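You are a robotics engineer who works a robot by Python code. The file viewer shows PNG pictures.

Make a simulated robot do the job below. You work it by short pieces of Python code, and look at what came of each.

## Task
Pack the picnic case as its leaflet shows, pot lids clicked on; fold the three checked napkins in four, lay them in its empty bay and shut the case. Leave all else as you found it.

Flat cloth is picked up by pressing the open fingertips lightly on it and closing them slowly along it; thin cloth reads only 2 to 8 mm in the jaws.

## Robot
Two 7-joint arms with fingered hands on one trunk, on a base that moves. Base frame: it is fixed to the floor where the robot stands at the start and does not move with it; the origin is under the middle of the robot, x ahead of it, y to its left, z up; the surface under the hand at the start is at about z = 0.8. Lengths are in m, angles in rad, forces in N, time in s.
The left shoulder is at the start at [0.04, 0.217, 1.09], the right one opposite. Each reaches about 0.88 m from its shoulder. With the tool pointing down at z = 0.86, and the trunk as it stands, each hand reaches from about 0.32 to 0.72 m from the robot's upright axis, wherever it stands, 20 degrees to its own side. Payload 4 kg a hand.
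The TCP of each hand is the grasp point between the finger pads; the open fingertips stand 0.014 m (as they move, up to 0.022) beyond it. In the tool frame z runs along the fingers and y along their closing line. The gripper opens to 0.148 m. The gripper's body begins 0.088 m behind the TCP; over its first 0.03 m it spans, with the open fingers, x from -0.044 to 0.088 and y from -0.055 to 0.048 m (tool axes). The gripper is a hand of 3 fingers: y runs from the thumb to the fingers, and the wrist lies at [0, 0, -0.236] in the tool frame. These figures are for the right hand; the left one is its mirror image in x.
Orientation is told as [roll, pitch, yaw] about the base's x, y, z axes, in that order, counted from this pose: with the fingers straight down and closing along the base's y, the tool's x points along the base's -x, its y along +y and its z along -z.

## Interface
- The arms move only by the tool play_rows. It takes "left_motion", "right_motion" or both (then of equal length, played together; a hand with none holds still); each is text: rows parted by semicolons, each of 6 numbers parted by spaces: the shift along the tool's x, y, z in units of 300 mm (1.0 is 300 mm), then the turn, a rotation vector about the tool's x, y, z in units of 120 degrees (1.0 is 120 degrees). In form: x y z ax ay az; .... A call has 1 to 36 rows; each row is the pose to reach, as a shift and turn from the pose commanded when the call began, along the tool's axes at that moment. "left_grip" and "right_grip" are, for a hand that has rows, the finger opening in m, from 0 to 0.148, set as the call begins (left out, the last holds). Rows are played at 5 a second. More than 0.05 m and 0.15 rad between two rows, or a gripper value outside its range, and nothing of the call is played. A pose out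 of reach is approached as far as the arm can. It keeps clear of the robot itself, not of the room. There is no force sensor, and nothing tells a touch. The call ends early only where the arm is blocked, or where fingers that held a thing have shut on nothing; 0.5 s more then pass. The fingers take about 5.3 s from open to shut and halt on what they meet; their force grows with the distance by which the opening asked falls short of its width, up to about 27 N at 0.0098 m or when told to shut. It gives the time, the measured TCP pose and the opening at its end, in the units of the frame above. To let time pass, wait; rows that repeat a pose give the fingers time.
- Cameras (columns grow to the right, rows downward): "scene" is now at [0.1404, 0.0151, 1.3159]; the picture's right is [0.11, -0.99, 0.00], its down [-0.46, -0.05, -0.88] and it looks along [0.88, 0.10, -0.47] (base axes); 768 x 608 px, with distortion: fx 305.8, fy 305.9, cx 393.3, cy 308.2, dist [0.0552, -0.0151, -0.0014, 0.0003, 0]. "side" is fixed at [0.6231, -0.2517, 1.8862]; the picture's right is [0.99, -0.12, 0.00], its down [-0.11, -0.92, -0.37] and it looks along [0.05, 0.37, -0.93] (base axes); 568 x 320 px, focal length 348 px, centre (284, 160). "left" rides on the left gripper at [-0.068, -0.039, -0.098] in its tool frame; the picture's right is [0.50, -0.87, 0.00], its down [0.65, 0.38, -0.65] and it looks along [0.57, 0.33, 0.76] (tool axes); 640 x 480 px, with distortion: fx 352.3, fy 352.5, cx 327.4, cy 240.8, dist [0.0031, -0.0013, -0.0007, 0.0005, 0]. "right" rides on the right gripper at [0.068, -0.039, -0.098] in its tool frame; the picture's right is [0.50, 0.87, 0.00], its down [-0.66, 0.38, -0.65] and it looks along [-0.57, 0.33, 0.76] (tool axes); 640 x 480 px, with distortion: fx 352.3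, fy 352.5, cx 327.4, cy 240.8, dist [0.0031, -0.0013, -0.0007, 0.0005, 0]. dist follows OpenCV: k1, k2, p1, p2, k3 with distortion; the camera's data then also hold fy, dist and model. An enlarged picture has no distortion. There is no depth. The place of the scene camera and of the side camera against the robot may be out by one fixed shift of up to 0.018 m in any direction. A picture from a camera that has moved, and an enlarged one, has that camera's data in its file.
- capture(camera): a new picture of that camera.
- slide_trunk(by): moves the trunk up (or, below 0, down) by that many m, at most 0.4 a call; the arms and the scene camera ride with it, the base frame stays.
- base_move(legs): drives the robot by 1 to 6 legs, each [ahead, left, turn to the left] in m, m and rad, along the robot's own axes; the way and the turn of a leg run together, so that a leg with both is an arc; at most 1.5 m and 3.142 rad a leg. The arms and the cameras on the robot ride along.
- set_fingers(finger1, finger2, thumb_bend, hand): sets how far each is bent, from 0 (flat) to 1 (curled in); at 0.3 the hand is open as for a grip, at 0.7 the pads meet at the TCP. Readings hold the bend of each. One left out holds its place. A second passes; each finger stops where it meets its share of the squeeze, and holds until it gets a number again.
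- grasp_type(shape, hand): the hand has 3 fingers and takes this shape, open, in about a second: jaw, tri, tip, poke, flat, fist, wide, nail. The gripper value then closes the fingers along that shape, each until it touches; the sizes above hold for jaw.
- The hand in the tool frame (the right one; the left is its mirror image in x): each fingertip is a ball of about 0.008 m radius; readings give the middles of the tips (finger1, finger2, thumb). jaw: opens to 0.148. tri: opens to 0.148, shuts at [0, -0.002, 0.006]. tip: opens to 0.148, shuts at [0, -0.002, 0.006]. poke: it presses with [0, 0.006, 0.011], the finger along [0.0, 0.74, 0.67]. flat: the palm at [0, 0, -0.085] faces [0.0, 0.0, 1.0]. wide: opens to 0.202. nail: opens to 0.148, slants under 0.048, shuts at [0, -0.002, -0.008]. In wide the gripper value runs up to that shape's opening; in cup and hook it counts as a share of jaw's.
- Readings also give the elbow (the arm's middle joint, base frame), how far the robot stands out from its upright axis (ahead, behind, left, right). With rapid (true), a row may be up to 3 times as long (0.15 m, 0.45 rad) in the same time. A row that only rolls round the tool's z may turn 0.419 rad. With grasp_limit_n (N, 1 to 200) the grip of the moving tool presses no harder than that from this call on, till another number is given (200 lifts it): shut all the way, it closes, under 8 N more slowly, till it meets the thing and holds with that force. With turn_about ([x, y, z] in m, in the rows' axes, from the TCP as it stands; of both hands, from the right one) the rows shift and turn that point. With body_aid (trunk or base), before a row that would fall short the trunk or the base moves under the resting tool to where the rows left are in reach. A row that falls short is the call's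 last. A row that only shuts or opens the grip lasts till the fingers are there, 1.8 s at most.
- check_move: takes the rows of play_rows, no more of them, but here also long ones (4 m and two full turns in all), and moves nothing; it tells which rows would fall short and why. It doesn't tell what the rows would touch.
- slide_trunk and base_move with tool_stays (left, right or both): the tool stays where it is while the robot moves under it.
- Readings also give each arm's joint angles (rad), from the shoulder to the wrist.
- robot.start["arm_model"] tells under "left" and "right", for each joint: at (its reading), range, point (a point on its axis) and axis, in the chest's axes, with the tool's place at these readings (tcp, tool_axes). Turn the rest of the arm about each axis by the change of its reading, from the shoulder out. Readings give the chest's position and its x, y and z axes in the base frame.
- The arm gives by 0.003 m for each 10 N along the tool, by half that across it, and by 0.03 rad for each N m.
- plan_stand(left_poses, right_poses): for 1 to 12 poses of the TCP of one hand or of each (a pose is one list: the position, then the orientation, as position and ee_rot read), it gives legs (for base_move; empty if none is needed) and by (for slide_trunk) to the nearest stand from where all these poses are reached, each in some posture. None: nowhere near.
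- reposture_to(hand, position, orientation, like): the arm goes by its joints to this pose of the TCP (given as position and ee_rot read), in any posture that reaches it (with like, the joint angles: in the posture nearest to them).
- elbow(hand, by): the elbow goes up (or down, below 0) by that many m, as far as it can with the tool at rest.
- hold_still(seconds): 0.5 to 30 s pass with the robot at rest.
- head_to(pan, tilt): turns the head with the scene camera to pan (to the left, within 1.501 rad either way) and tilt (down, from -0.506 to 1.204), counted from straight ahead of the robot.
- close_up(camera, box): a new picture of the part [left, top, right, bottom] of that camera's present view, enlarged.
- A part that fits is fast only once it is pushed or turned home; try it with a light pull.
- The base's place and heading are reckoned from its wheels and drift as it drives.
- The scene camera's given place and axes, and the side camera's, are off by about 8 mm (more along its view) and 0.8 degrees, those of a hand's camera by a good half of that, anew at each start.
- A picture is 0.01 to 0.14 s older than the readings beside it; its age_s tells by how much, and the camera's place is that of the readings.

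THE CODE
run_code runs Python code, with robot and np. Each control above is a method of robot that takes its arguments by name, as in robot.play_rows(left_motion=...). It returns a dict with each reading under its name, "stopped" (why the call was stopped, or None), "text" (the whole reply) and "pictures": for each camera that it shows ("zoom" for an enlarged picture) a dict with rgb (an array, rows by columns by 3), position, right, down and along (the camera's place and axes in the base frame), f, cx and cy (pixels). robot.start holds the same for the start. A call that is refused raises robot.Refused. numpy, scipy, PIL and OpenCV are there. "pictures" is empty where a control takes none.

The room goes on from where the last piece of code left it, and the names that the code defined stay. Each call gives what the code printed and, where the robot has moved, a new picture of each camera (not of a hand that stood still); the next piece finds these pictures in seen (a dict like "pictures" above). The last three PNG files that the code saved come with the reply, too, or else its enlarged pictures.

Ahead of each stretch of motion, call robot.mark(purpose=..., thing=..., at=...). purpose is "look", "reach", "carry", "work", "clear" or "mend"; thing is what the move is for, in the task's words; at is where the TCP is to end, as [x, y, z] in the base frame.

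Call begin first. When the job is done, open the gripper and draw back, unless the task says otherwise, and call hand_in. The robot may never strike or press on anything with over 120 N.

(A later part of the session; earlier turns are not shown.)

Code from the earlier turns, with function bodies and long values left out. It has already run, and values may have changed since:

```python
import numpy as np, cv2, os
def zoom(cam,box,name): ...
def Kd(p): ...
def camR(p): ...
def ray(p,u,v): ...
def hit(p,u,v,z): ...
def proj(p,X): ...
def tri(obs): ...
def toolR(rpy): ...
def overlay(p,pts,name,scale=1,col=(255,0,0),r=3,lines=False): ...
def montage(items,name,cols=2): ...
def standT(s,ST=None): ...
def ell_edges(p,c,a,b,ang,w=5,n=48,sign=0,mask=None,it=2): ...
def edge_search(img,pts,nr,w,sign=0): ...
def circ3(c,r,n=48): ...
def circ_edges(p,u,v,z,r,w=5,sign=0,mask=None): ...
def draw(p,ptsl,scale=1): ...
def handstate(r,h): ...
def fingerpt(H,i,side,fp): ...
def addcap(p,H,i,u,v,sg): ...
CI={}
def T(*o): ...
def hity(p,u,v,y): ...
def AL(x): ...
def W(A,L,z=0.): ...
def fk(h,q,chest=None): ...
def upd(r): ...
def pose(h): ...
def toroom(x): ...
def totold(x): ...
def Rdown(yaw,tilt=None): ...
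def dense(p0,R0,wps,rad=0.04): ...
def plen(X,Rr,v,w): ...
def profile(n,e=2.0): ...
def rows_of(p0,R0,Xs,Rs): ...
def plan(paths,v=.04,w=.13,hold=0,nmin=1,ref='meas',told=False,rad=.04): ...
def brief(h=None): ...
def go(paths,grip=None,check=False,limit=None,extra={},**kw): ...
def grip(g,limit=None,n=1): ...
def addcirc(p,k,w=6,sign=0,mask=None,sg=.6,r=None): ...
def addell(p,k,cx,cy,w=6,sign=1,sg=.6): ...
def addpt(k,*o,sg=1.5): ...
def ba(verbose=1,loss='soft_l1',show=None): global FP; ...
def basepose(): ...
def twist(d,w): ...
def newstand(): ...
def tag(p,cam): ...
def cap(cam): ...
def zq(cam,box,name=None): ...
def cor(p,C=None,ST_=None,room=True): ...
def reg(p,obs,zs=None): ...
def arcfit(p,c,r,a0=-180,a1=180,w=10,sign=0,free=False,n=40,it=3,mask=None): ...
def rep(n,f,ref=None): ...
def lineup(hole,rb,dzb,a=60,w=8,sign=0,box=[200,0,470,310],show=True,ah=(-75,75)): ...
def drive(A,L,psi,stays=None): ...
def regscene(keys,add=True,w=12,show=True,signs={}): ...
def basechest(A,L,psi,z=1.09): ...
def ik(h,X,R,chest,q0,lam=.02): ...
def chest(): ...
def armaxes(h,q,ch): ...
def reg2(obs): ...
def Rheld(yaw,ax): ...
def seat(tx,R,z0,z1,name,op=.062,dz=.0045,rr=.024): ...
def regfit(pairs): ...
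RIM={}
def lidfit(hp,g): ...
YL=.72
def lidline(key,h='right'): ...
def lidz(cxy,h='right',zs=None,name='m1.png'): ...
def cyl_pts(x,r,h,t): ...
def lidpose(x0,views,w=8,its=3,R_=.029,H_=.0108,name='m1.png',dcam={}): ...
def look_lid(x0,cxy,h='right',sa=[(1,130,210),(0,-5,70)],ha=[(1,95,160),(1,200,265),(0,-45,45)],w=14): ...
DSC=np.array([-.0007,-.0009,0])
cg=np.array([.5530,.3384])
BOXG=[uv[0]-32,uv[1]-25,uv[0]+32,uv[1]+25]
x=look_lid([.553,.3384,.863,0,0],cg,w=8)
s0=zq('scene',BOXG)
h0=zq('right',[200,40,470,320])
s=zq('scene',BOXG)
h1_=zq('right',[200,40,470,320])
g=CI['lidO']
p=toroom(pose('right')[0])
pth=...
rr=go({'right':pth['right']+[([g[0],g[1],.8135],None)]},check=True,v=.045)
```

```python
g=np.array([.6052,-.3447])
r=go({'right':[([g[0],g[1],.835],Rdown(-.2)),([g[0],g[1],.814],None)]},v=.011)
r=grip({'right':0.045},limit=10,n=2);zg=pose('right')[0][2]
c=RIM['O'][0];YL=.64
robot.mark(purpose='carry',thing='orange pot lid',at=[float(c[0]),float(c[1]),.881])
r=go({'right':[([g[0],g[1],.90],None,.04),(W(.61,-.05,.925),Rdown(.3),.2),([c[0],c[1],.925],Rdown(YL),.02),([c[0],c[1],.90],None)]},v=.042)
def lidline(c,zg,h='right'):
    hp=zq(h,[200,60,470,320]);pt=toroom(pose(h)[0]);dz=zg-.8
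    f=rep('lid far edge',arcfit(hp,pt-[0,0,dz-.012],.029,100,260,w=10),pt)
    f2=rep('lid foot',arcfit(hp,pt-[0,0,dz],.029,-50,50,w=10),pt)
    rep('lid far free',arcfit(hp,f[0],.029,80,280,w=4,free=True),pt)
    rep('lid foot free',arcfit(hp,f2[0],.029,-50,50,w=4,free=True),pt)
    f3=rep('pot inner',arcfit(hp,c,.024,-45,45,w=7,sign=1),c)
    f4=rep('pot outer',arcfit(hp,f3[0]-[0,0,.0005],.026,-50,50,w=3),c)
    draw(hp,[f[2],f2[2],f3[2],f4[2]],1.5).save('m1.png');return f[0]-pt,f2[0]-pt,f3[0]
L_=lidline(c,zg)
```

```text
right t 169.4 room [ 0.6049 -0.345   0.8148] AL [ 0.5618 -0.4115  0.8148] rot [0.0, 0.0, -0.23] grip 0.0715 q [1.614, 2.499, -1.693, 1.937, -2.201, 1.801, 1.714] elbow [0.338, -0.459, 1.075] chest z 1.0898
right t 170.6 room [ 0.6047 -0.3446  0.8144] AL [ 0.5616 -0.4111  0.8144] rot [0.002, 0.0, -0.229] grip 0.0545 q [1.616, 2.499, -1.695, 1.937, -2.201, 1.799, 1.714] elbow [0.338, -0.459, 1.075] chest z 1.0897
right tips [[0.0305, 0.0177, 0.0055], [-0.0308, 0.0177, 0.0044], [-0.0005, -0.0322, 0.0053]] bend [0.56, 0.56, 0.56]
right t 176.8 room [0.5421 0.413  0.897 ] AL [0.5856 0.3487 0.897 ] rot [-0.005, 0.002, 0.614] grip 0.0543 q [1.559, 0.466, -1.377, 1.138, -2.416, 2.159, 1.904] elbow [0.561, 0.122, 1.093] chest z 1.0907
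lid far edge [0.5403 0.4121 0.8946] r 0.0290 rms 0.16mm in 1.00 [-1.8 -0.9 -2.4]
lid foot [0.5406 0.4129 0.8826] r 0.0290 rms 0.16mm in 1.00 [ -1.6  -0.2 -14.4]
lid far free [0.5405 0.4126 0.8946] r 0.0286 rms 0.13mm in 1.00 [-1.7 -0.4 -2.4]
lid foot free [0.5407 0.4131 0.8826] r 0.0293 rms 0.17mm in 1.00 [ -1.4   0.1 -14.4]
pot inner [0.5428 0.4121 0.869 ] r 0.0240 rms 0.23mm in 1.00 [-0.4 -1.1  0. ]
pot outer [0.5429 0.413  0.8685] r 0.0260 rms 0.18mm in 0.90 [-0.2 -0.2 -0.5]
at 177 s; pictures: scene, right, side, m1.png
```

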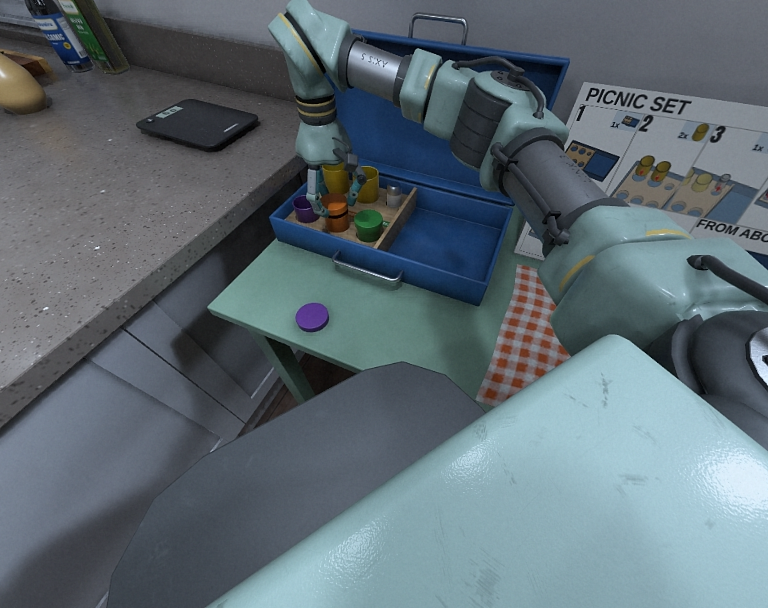

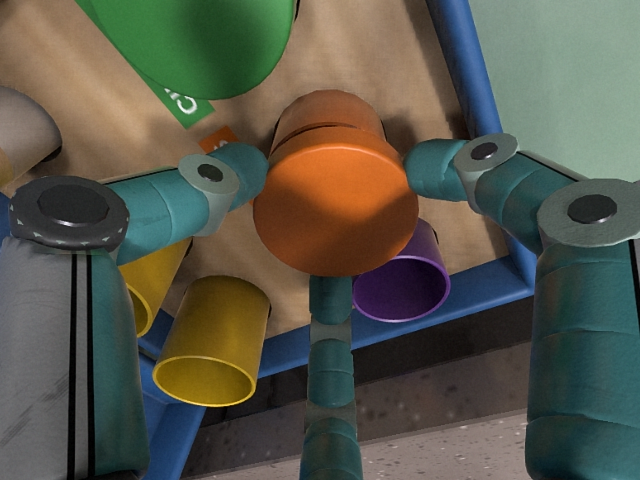

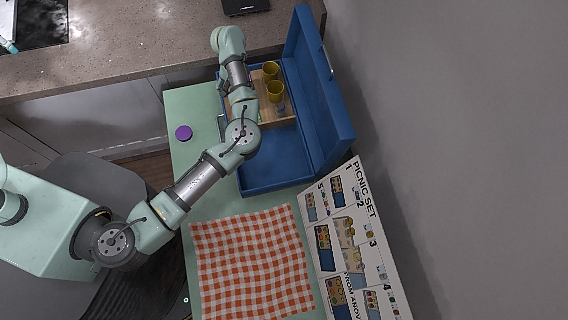

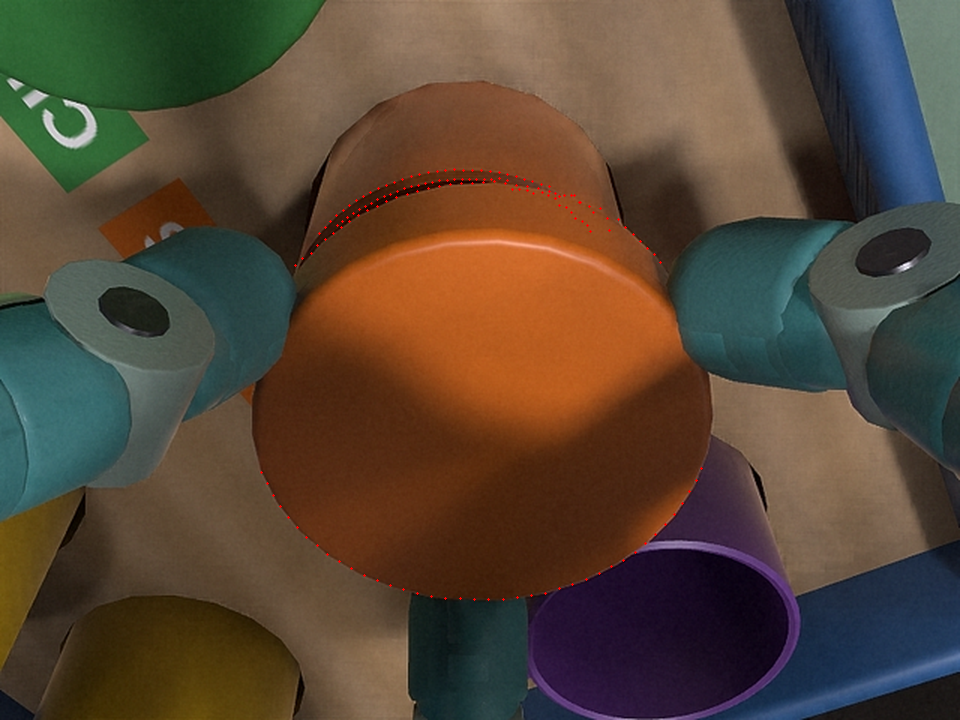

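```python
tx=np.array([.5448,.4137]);co=np.array([.5431,.4131])
r=go({'right':[([*tx,.890],Rdown(YL)),([*tx,.8812],None)]},v=.004,rad=.003)
r=grip({'right':.066})
def look_lid(x0,cxy,h='right',sa=[(1,130,210),(0,-5,70)],ha=[(1,95,160),(1,200,265),(0,-45,45)],w=14,name='m1.png'):
    hp=zq(h,[200,40,470,320]);uv=proj(cor(cap('scene')),np.r_[cxy,.87])[0];s=zq('scene',[uv[0]-32,uv[1]-25,uv[0]+32,uv[1]+25])
    return lidpose(x0,[(hp,ha),(s,sa)],w=w,its=4,dcam={'scene':DSC},H_=.0126,name=name)
x=look_lid([*co,.8625,0,0],co)
```

```text
right t 178.6 room [0.5447 0.4136 0.8832] AL [0.5882 0.349  0.8832] rot [0.003, 0.002, 0.613] grip 0.0545 q [1.529, 0.469, -1.367, 1.134, -2.416, 2.128, 1.911] elbow [0.562, 0.121, 1.083] chest z 1.0908
right t 179.8 room [0.5445 0.4136 0.8815] AL [0.588  0.349  0.8815] rot [0.002, 0.002, 0.613] grip 0.0657 q [1.525, 0.471, -1.365, 1.14, -2.417, 2.126, 1.916] elbow [0.563, 0.12, 1.082] chest z 1.0907
right tips [[0.0348, 0.0195, 0.0062], [-0.0357, 0.0205, 0.0064], [0.0006, -0.0405, 0.0046]] bend [0.53, 0.52, 0.52]
lid bottom centre [0.5437 0.4137 0.8618] tilt [-0.0019  0.0036] = 0.2 deg med res mm 0.057870003793925845
at 180 s; pictures: scene, right, side, m1.png
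```

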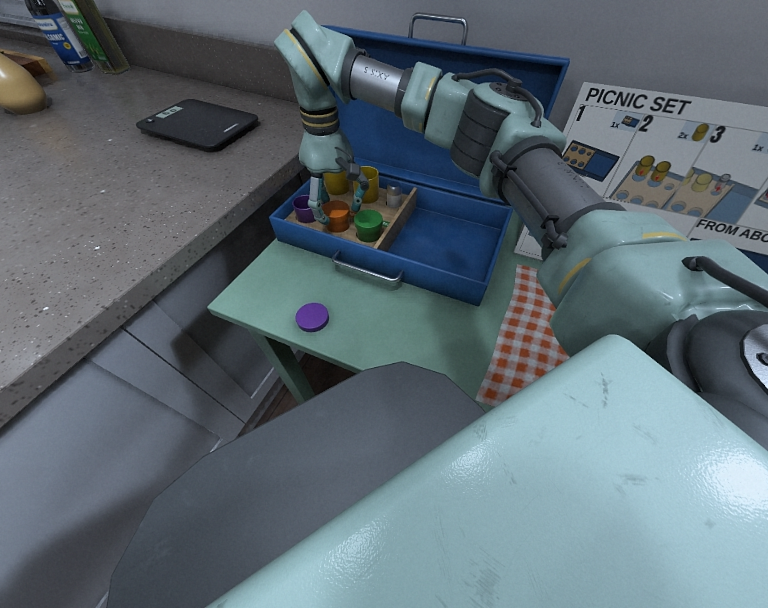

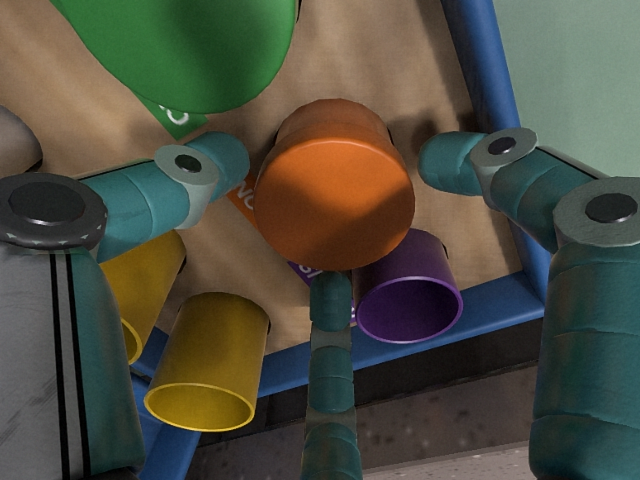

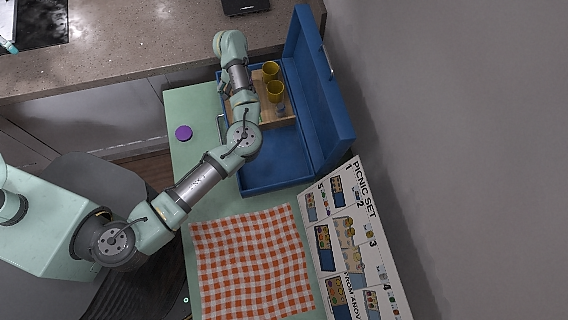

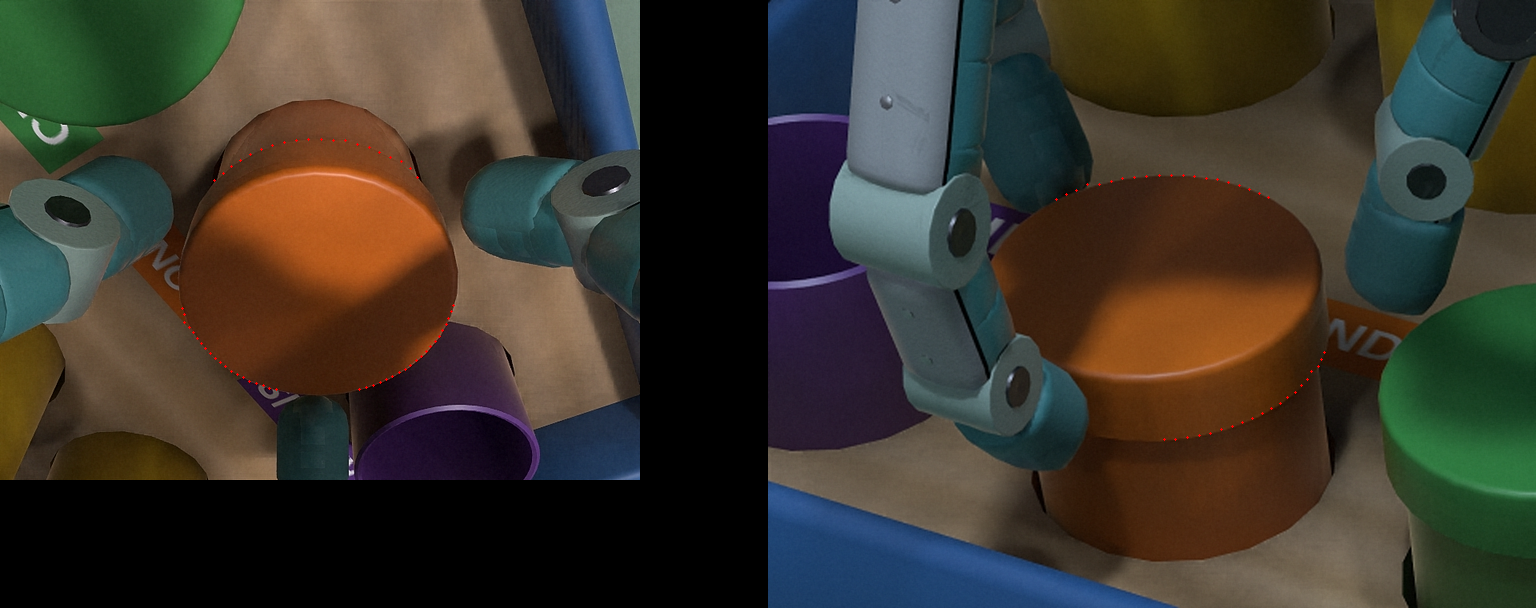

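```python
def press_and_pull(cxy,R,name,h='right',**lk):
    p=toroom(pose(h)[0])
    robot.mark(purpose='work',thing=name,at=[float(cxy[0]),float(cxy[1]),.887])
    go({h:[([p[0],p[1],.895],R,0)]},v=.012)
    go({h:[([*cxy,.894],R,0)]},v=.01,grip={h:0.012},limit=200,hold=8)
    r=go({h:[([*cxy,.873],R,0)]},v=.005,hold=2);print(r[h+'_fingertips'])
    r=go({h:[([*cxy,.897],R,0)]},v=.012,ref='cmd')
    r=grip({h:.067})
    x=look_lid([*cxy,.861,0,0],cxy,h=h,w=8,**lk)
    go({h:[([x[0],x[1],.8775],R,0)]},v=.008)
    grip({h:0.045},limit=10,n=2)
    go({h:[([x[0],x[1],.893],R,0)]},v=.005)
    uv=proj(cor(cap('scene')),np.r_[cxy,.87])[0];s=zq('scene',[uv[0]-32,uv[1]-25,uv[0]+32,uv[1]+25])
    montage([s['rgb'],zq(h,[200,40,470,320])['rgb']],'m2.png');return x
x=press_and_pull(x[:2].copy(),Rdown(YL),'orange pot lid')
```

```text
right t 181.3 room [0.5448 0.4134 0.8949] AL [0.5883 0.3488 0.8949] rot [0.002, 0.002, 0.613] grip 0.0661 q [1.553, 0.469, -1.374, 1.134, -2.41, 2.147, 1.902] elbow [0.562, 0.121, 1.091] chest z 1.0907
right t 183.2 room [0.5439 0.4142 0.894 ] AL [0.5875 0.3496 0.894 ] rot [0.0, -0.003, 0.607] grip 0.0125 q [1.552, 0.468, -1.374, 1.138, -2.416, 2.145, 1.915] elbow [0.562, 0.121, 1.091] chest z 1.0907
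right t 185.3 room [0.543  0.4139 0.8899] AL [0.5866 0.3494 0.8899] rot [0.003, -0.011, 0.606] grip 0.0113 q [1.538, 0.464, -1.368, 1.129, -2.417, 2.126, 1.92] elbow [0.561, 0.122, 1.086] chest z 1.0909
[[0.012, 0.0068, 0.0059], [-0.0116, 0.0067, 0.006], [0.0004, -0.013, 0.0064]]
right t 186.7 room [0.5431 0.4134 0.897 ] AL [0.5866 0.3489 0.897 ] rot [0.0, -0.003, 0.607] grip 0.012 q [1.559, 0.469, -1.379, 1.143, -2.41, 2.149, 1.916] elbow [0.562, 0.121, 1.093] chest z 1.0907
right t 187.7 room [0.5432 0.4138 0.8972] AL [0.5868 0.3493 0.8972] rot [0.0, -0.003, 0.607] grip 0.0661 q [1.559, 0.468, -1.379, 1.141, -2.41, 2.149, 1.916] elbow [0.562, 0.121, 1.093] chest z 1.0907
right tips [[0.0365, 0.0203, 0.0059], [-0.0355, 0.0209, 0.0056], [0.0004, -0.0426, 0.0058]] bend [0.52, 0.52, 0.52]
lid bottom centre [0.5433 0.4137 0.8608] tilt [-0.002   0.0055] = 0.3 deg med res mm 0.06256046958386859
right t 189.2 room [0.5433 0.4134 0.8775] AL [0.5868 0.3489 0.8775] rot [0.0, 0.005, 0.616] grip 0.0662 q [1.522, 0.468, -1.374, 1.136, -2.409, 2.117, 1.92] elbow [0.562, 0.121, 1.081] chest z 1.0907
right t 190.3 room [0.5435 0.4134 0.8773] AL [0.587  0.3489 0.8773] rot [0.0, 0.005, 0.616] grip 0.0531 q [1.522, 0.468, -1.374, 1.138, -2.409, 2.117, 1.92] elbow [0.562, 0.121, 1.081] chest z 1.0907
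right tips [[0.0297, 0.017, 0.0061], [-0.0305, 0.0174, 0.0067], [0.0003, -0.034, 0.0057]] bend [0.56, 0.56, 0.56]
right t 192.0 room [0.5428 0.414  0.8927] AL [0.5864 0.3495 0.8927] rot [-0.002, -0.002, 0.607] grip 0.0531 q [1.552, 0.468, -1.382, 1.141, -2.407, 2.14, 1.922] elbow [0.562, 0.121, 1.091] chest z 1.0907
at 192 s; pictures: scene, right, side, m1.png, m2.png
```

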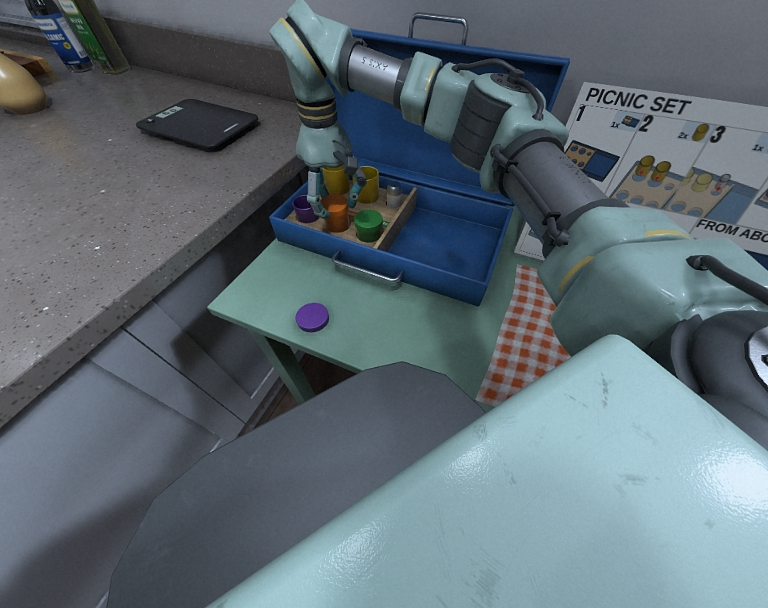

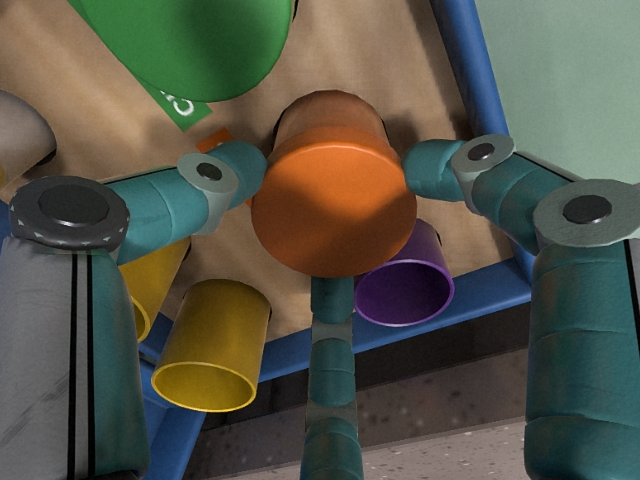

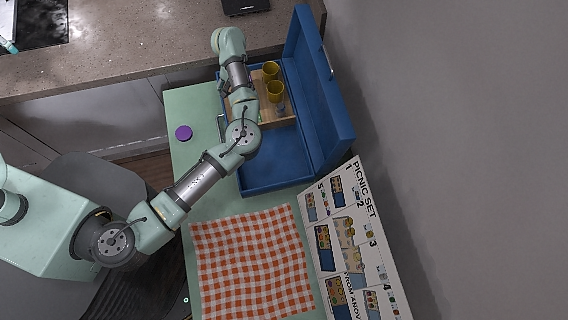

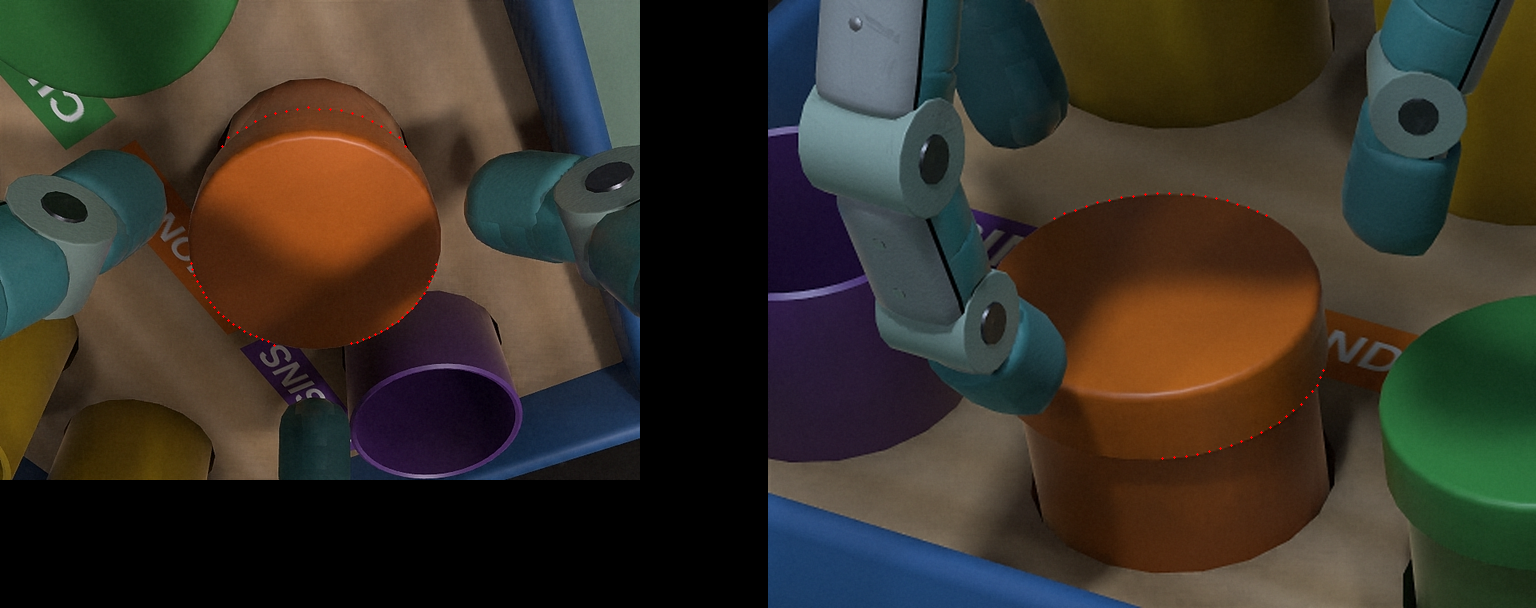

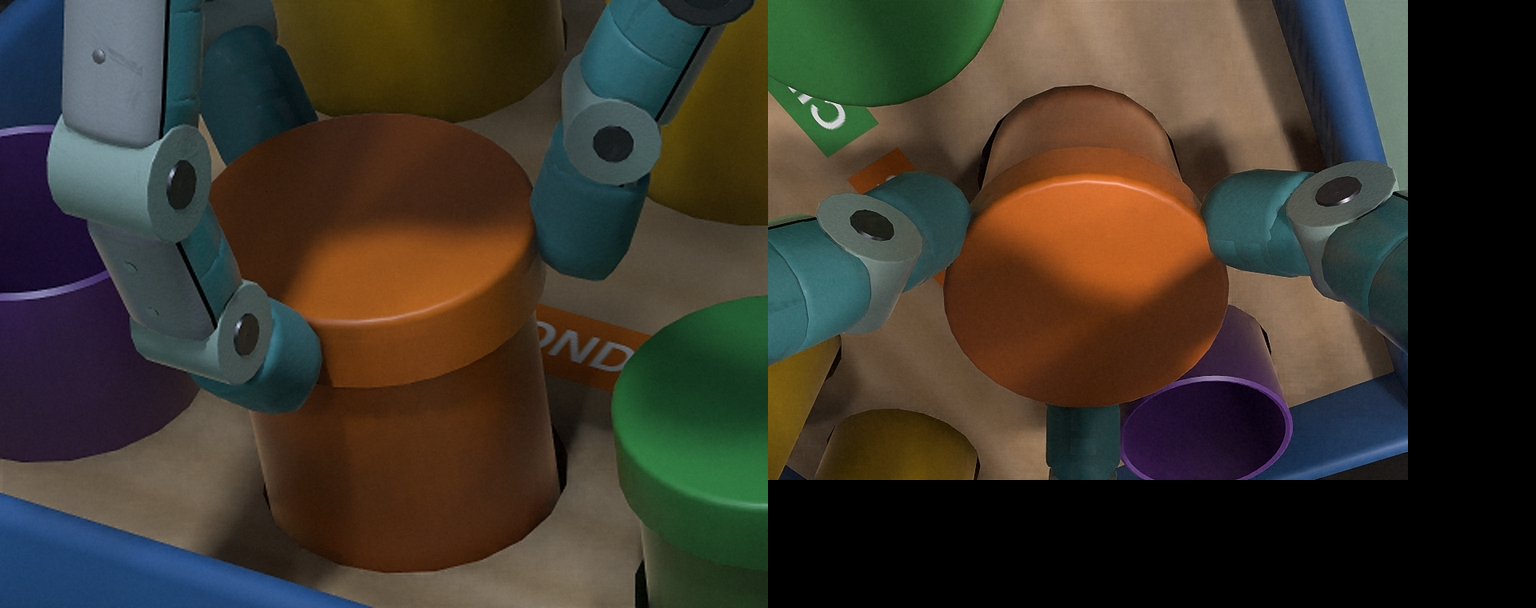

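```python
r=go({'right':[([x[0],x[1],.8775],Rdown(YL),0)]},v=.006)
robot.mark(purpose='clear',thing='orange pot lid',at=[float(x[0]),float(x[1]),.92])
r=grip({'right':.066})
g=CI['lidP'];p=toroom(pose('right')[0])
pth={'right':[([p[0],p[1],.915],None,.02),([g[0],g[1],.91],Rdown(.7),.03),([g[0],g[1],.85],None)]}
rr=go({'right':pth['right']+[([g[0],g[1],.8135],None)]},check=True)
if 'every row' in rr['text']:
    robot.mark(purpose='reach',thing='purple pot lid',at=[float(g[0]),float(g[1]),.814])
    r=go(pth,grip={'right':.072})
    hp=zq('right',[200,20,470,290]);f,f2=lidfit(hp,g)
```

```text
right t 193.6 room [0.5441 0.4133 0.8778] AL [0.5876 0.3487 0.8778] rot [-0.002, -0.002, 0.607] grip 0.0531 q [1.524, 0.471, -1.375, 1.147, -2.412, 2.114, 1.936] elbow [0.563, 0.12, 1.081] chest z 1.0907
right t 194.7 room [0.5442 0.4131 0.8775] AL [0.5877 0.3485 0.8775] rot [-0.004, -0.002, 0.614] grip 0.0651 q [1.524, 0.471, -1.377, 1.145, -2.41, 2.112, 1.927] elbow [0.563, 0.12, 1.081] chest z 1.0907
right tips [[0.0354, 0.02, 0.0064], [-0.0345, 0.0199, 0.0061], [0.0006, -0.0397, 0.0057]] bend [0.53, 0.52, 0.52]
11 rows: every row is in reach
right fingertips at the last pose, as now bent (base frame): [[0.309, 0.314, 0.809], [0.364, 0.357, 0.809], [0.374, 0.289, 0.808]]
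right t 197.3 room [0.3349 0.3255 0.8511] AL [0.3697 0.2853 0.8511] rot [0.0, 0.0, 0.668] grip 0.072 q [1.354, 0.414, -1.29, 1.927, -2.531, 2.288, 2.574] elbow [0.547, 0.131, 1.025] chest z 1.0906
lid far edge [0.3359 0.324  0.8108] r 0.0285 rms 0.19mm in 1.00 [-0.7 -1.1 -0.1]
lid foot [0.3354 0.3227 0.8   ] r 0.0285 rms 0.17mm in 1.00 [ -1.1  -2.5 -10.9]
lid far free [0.3357 0.3236 0.8108] r 0.0289 rms 0.06mm in 1.00 [-0.8 -1.6 -0.1]
lid foot free [0.3356 0.3233 0.8   ] r 0.0291 rms 0.19mm in 1.00 [ -0.9  -1.8 -10.9]
at 197 s; pictures: scene, right, side, m1.png
```

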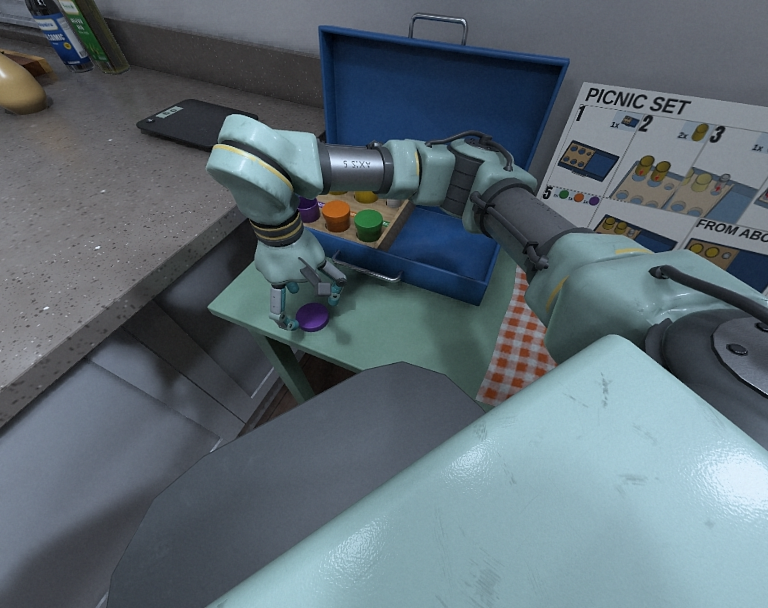

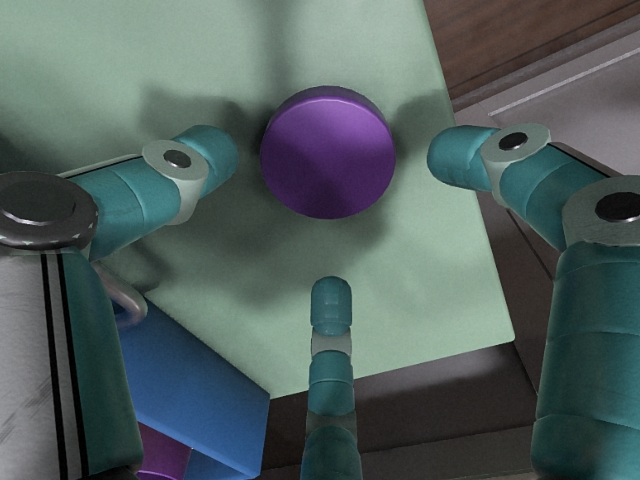

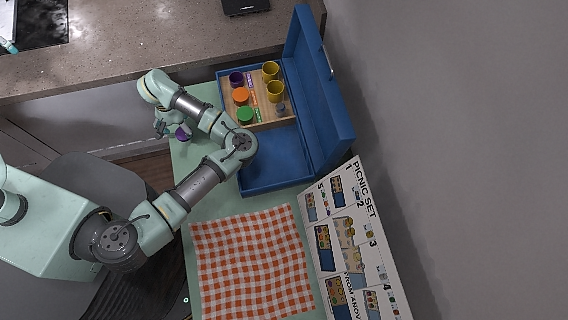

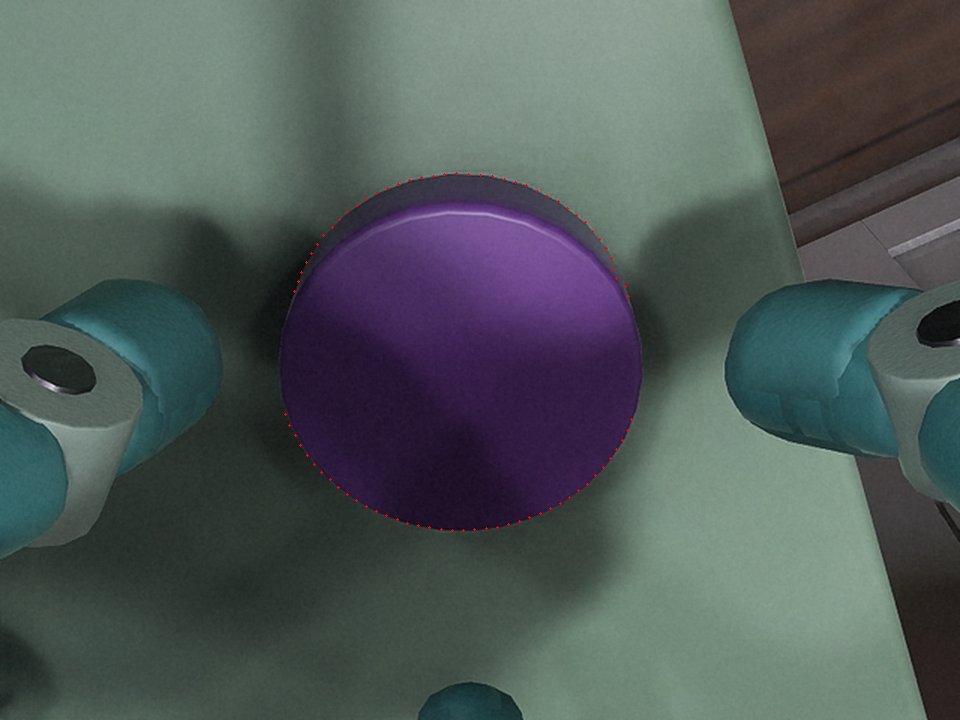

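```python
g=np.array([.3356,.3234])
r=go({'right':[([g[0],g[1],.835],Rdown(.7)),([g[0],g[1],.814],None)]},v=.011)
r=grip({'right':0.045},limit=10,n=2);zg=pose('right')[0][2]
c=RIM['P'][0];YL=.53
robot.mark(purpose='carry',thing='purple pot lid',at=[float(c[0]),float(c[1]),.881])
r=go({'right':[([g[0],g[1],.915],None,.04),(W(.575,.35,.925),Rdown(YL))]},v=.04)
r=drive(.05,.025,.95)
r=go({'right':[([c[0],c[1],.92],Rdown(YL),.015),([c[0],c[1],.903],None)]},v=.02)
L_=lidline(c,zg)
```

```text
right t 198.7 room [0.3362 0.3238 0.8152] AL [0.3709 0.2835 0.8152] rot [0.003, 0.0, 0.674] grip 0.072 q [1.281, 0.426, -1.312, 1.927, -2.574, 2.227, 2.581] elbow [0.546, 0.122, 1.0] chest z 1.0906
right t 199.7 room [0.3364 0.3239 0.8147] AL [0.3711 0.2836 0.8147] rot [0.005, 0.0, 0.674] grip 0.0546 q [1.279, 0.426, -1.312, 1.927, -2.574, 2.225, 2.581] elbow [0.546, 0.122, 1.0] chest z 1.0906
right tips [[0.0294, 0.0169, 0.005], [-0.0293, 0.0167, 0.0051], [-0.0005, -0.0331, 0.0052]] bend [0.56, 0.56, 0.56]
right t 202.3 room [0.5319 0.4125 0.9239] AL [0.5754 0.3494 0.9239] rot [-0.002, 0.004, 0.503] grip 0.0545 q [1.611, 0.461, -1.391, 1.157, -2.396, 2.203, 2.019] elbow [0.5599, 0.123, 1.11] chest z 1.0906
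legs [[0.04512228156648413, 0.0407644348799368, -0.0019682481705831645]]
base AL [0.0527 0.0325 0.    ] psi 0.9529682481705833 [0.054, 0.0408, 1.038]
left t 204.2 room [-0.0954  0.5365  1.1538] AL [-0.0338  0.5439  1.1538] rot [-0.002, 0.002, 1.033] grip 0.1478 q [-0.169, 2.325, 0.513, 1.731, -1.48, 2.047, -1.792] elbow [-0.298, 0.374, 1.344] chest z 1.0906
right t 204.2 room [0.5199 0.4722 0.9242] AL [0.5703 0.41   0.9242] rot [-0.002, 0.002, 0.501] grip 0.0545 q [1.611, 0.461, -1.391, 1.157, -2.398, 2.203, 2.021] elbow [0.549, 0.183, 1.11] chest z 1.0906
right t 205.4 room [0.5343 0.4883 0.9027] AL [0.5863 0.4244 0.9027] rot [-0.002, 0.002, 0.503] grip 0.0545 q [1.583, 0.415, -1.398, 1.026, -2.396, 2.142, 1.965] elbow [0.539, 0.197, 1.101] chest z 1.0906
lid far edge [0.5329 0.4875 0.9   ] r 0.0290 rms 0.14mm in 0.93 [-1.3 -0.9 -2.7]
lid foot [0.5335 0.4885 0.888 ] r 0.0290 rms 0.12mm in 1.00 [ -0.8   0.1 -14.7]
lid far free [0.5331 0.4879 0.9   ] r 0.0287 rms 0.11mm in 0.93 [-1.2 -0.5 -2.7]
lid foot free [0.5335 0.4886 0.888 ] r 0.0291 rms 0.12mm in 1.00 [ -0.7   0.2 -14.7]
pot inner [0.5339 0.4874 0.869 ] r 0.0240 rms 0.18mm in 1.00 [-0.8 -0.3  0. ]
pot outer [0.5349 0.4875 0.8685] r 0.0260 rms 0.03mm in 1.00 [ 0.2 -0.2 -0.5]
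at 205 s; pictures: scene, right, left, side, m1.png
```

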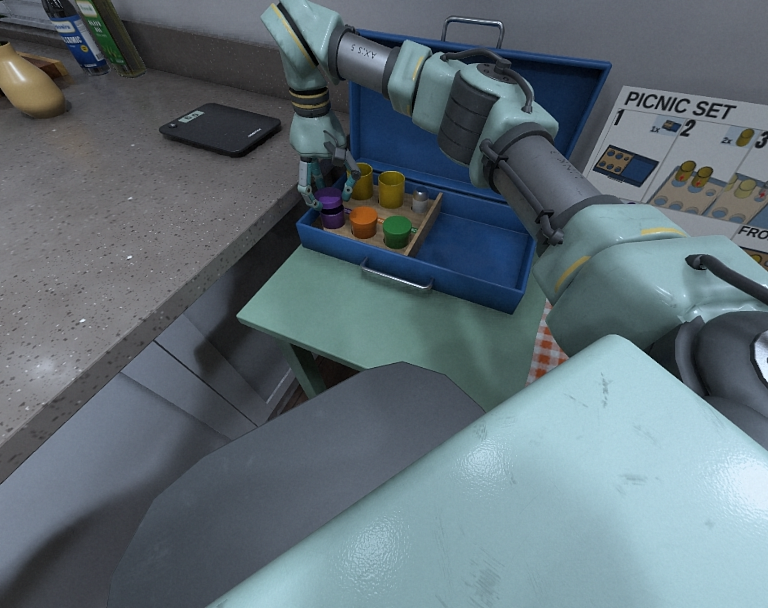

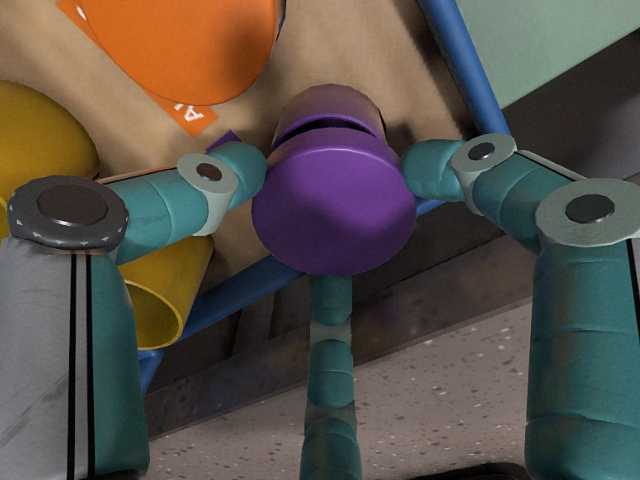

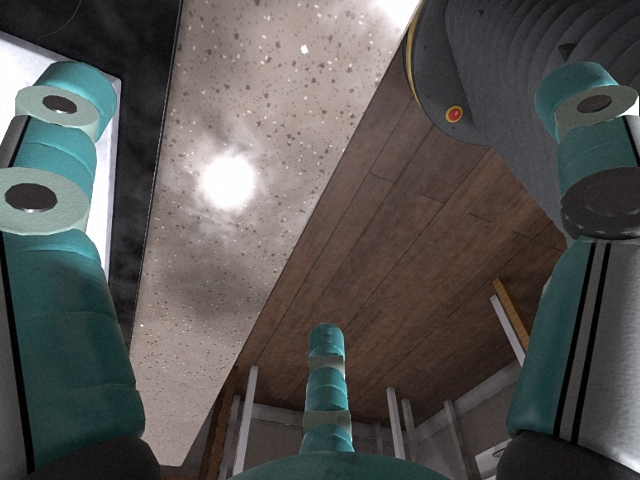

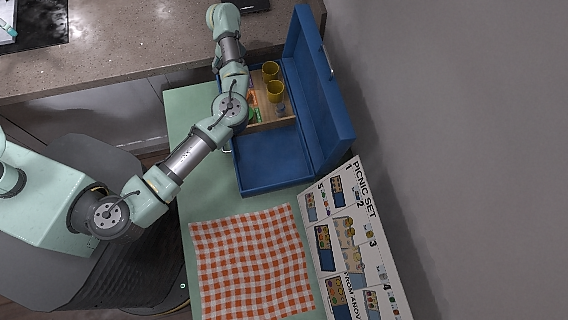

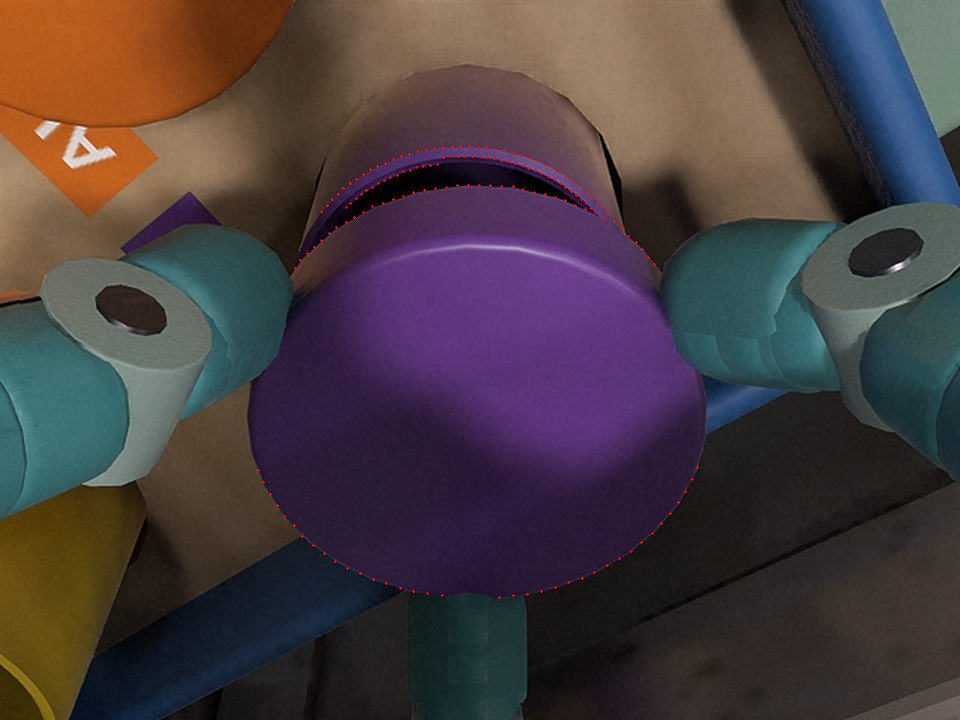

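```python
tx=np.array([.5361,.4881]);co=np.array([.5350,.4877])
r=go({'right':[([*tx,.892],Rdown(YL)),([*tx,.8822],None)]},v=.004,rad=.003)
r=grip({'right':.066})
x=look_lid([*co,.862,0,0],co)
```

```text
right t 208.0 room [0.5364 0.4882 0.883 ] AL [0.5884 0.424  0.883 ] rot [-0.002, 0.003, 0.501] grip 0.0543 q [1.545, 0.419, -1.389, 1.026, -2.4, 2.105, 1.979] elbow [0.54, 0.196, 1.088] chest z 1.0906
right t 209.7 room [0.5363 0.4876 0.8813] AL [0.5883 0.4234 0.8813] rot [0.005, -0.005, 0.501] grip 0.0661 q [1.538, 0.429, -1.382, 1.051, -2.405, 2.096, 1.997] elbow [0.542, 0.193, 1.086] chest z 1.0906
right tips [[0.0366, 0.0208, 0.0056], [-0.0352, 0.0199, 0.006], [-0.0003, -0.041, 0.0053]] bend [0.52, 0.53, 0.52]
lid bottom centre [0.5354 0.4877 0.8619] tilt [-0.0009  0.003 ] = 0.2 deg med res mm 0.06158261741882756
at 210 s; pictures: scene, right, side, m1.png
```

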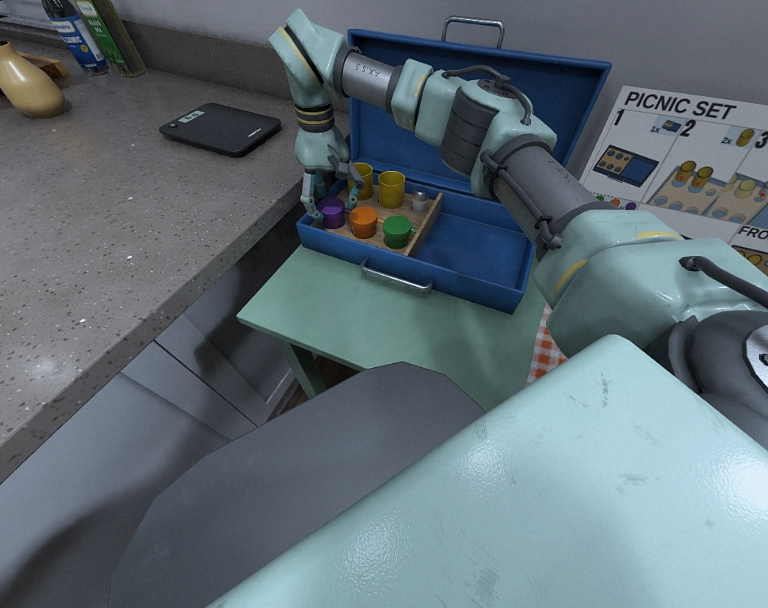

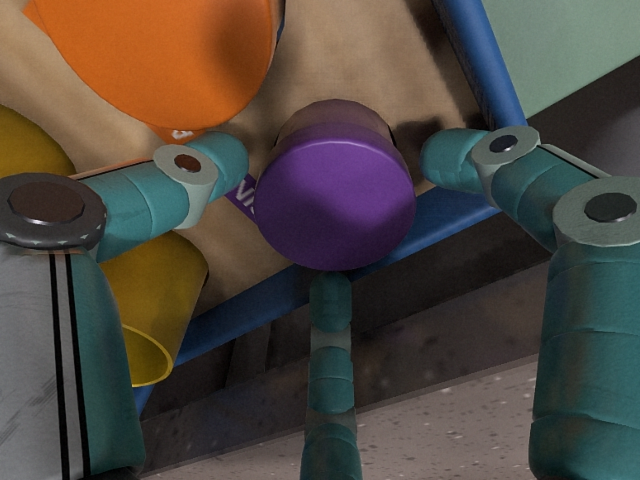

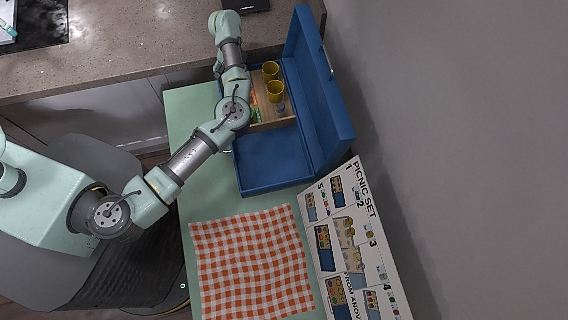

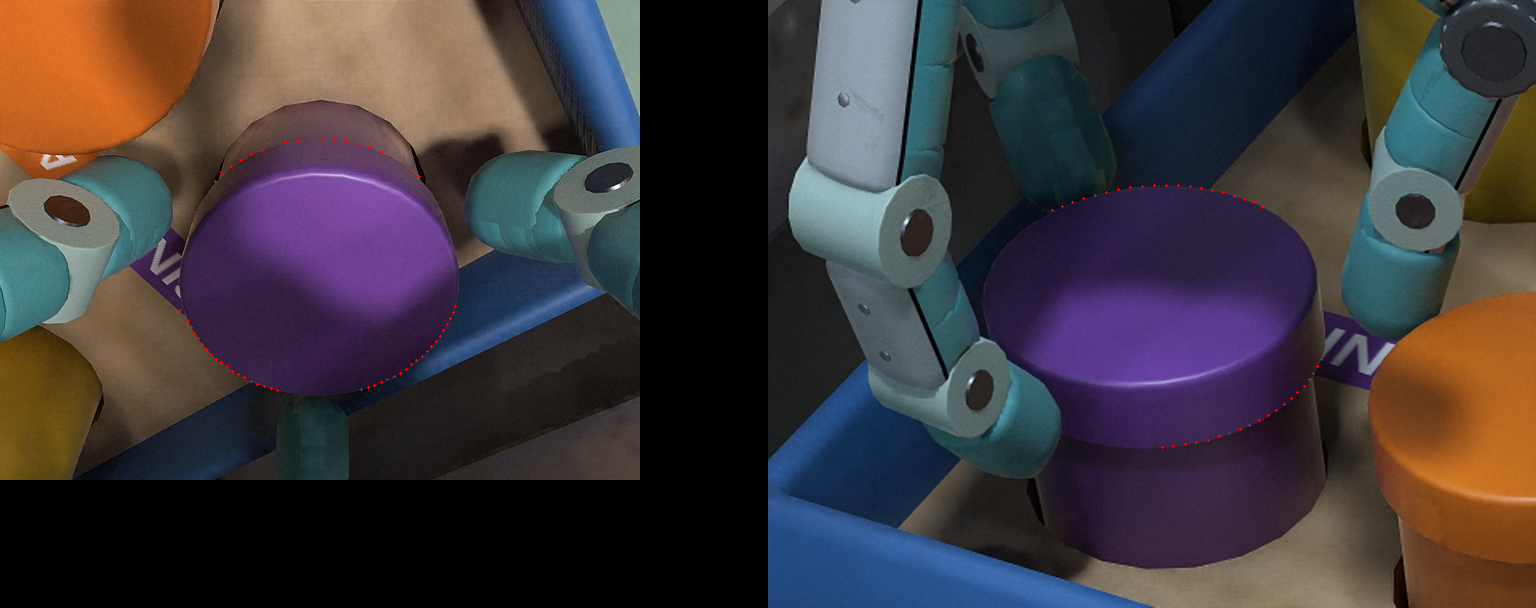

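```python
x=press_and_pull(x[:2].copy(),Rdown(YL),'purple pot lid')
```

```text
right t 210.9 room [0.5362 0.4884 0.8956] AL [0.5882 0.4242 0.8956] rot [-0.005, 0.004, 0.501] grip 0.0661 q [1.573, 0.415, -1.401, 1.018, -2.395, 2.129, 1.965] elbow [0.539, 0.197, 1.097] chest z 1.0906
right t 212.9 room [0.5355 0.4872 0.8945] AL [0.5874 0.4231 0.8945] rot [0.002, -0.005, 0.501] grip 0.0126 q [1.566, 0.428, -1.393, 1.049, -2.398, 2.121, 1.986] elbow [0.542, 0.193, 1.095] chest z 1.0906
right t 215.1 room [0.535  0.4882 0.8897] AL [0.587  0.4241 0.8897] rot [0.005, -0.004, 0.499] grip 0.0126 q [1.553, 0.414, -1.389, 1.012, -2.395, 2.103, 1.974] elbow [0.539, 0.197, 1.091] chest z 1.0907
[[0.0113, 0.0069, 0.0058], [-0.0117, 0.0066, 0.0056], [-0.0003, -0.0135, 0.007]]
right t 216.7 room [0.5353 0.4886 0.897 ] AL [0.5874 0.4245 0.897 ] rot [0.002, 0.003, 0.501] grip 0.0125 q [1.574, 0.419, -1.4, 1.025, -2.388, 2.124, 1.97] elbow [0.54, 0.196, 1.097] chest z 1.0906
right t 217.7 room [0.5352 0.4885 0.8969] AL [0.5873 0.4244 0.8969] rot [0.004, 0.003, 0.501] grip 0.0672 q [1.573, 0.419, -1.398, 1.025, -2.388, 2.124, 1.972] elbow [0.54, 0.196, 1.097] chest z 1.0906
right tips [[0.0356, 0.0203, 0.0066], [-0.035, 0.0217, 0.0064], [-0.0008, -0.0423, 0.006]] bend [0.52, 0.52, 0.52]
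lid bottom centre [0.5351 0.489  0.8606] tilt [0.0007 0.002 ] = 0.1 deg med res mm 0.06694078024980052
right t 219.4 room [0.5356 0.4888 0.8779] AL [0.5878 0.4247 0.8779] rot [-0.005, -0.002, 0.501] grip 0.0673 q [1.539, 0.419, -1.396, 1.031, -2.396, 2.093, 1.993] elbow [0.54, 0.196, 1.086] chest z 1.0906
right t 220.5 room [0.5353 0.4889 0.8773] AL [0.5875 0.4248 0.8773] rot [-0.005, 0.0, 0.501] grip 0.0536 q [1.539, 0.417, -1.396, 1.03, -2.396, 2.093, 1.993] elbow [0.54, 0.196, 1.086] chest z 1.0906
right tips [[0.0288, 0.0168, 0.0045], [-0.03, 0.0174, 0.0049], [0.0, -0.0342, 0.0057]] bend [0.56, 0.56, 0.56]
right t 222.1 room [0.5347 0.4891 0.8931] AL [0.5869 0.425  0.8931] rot [0.002, 0.0, 0.501] grip 0.0536 q [1.567, 0.421, -1.4, 1.031, -2.388, 2.114, 1.983] elbow [0.54, 0.196, 1.095] chest z 1.0906
at 222 s; pictures: scene, right, side, m1.png, m2.png
```

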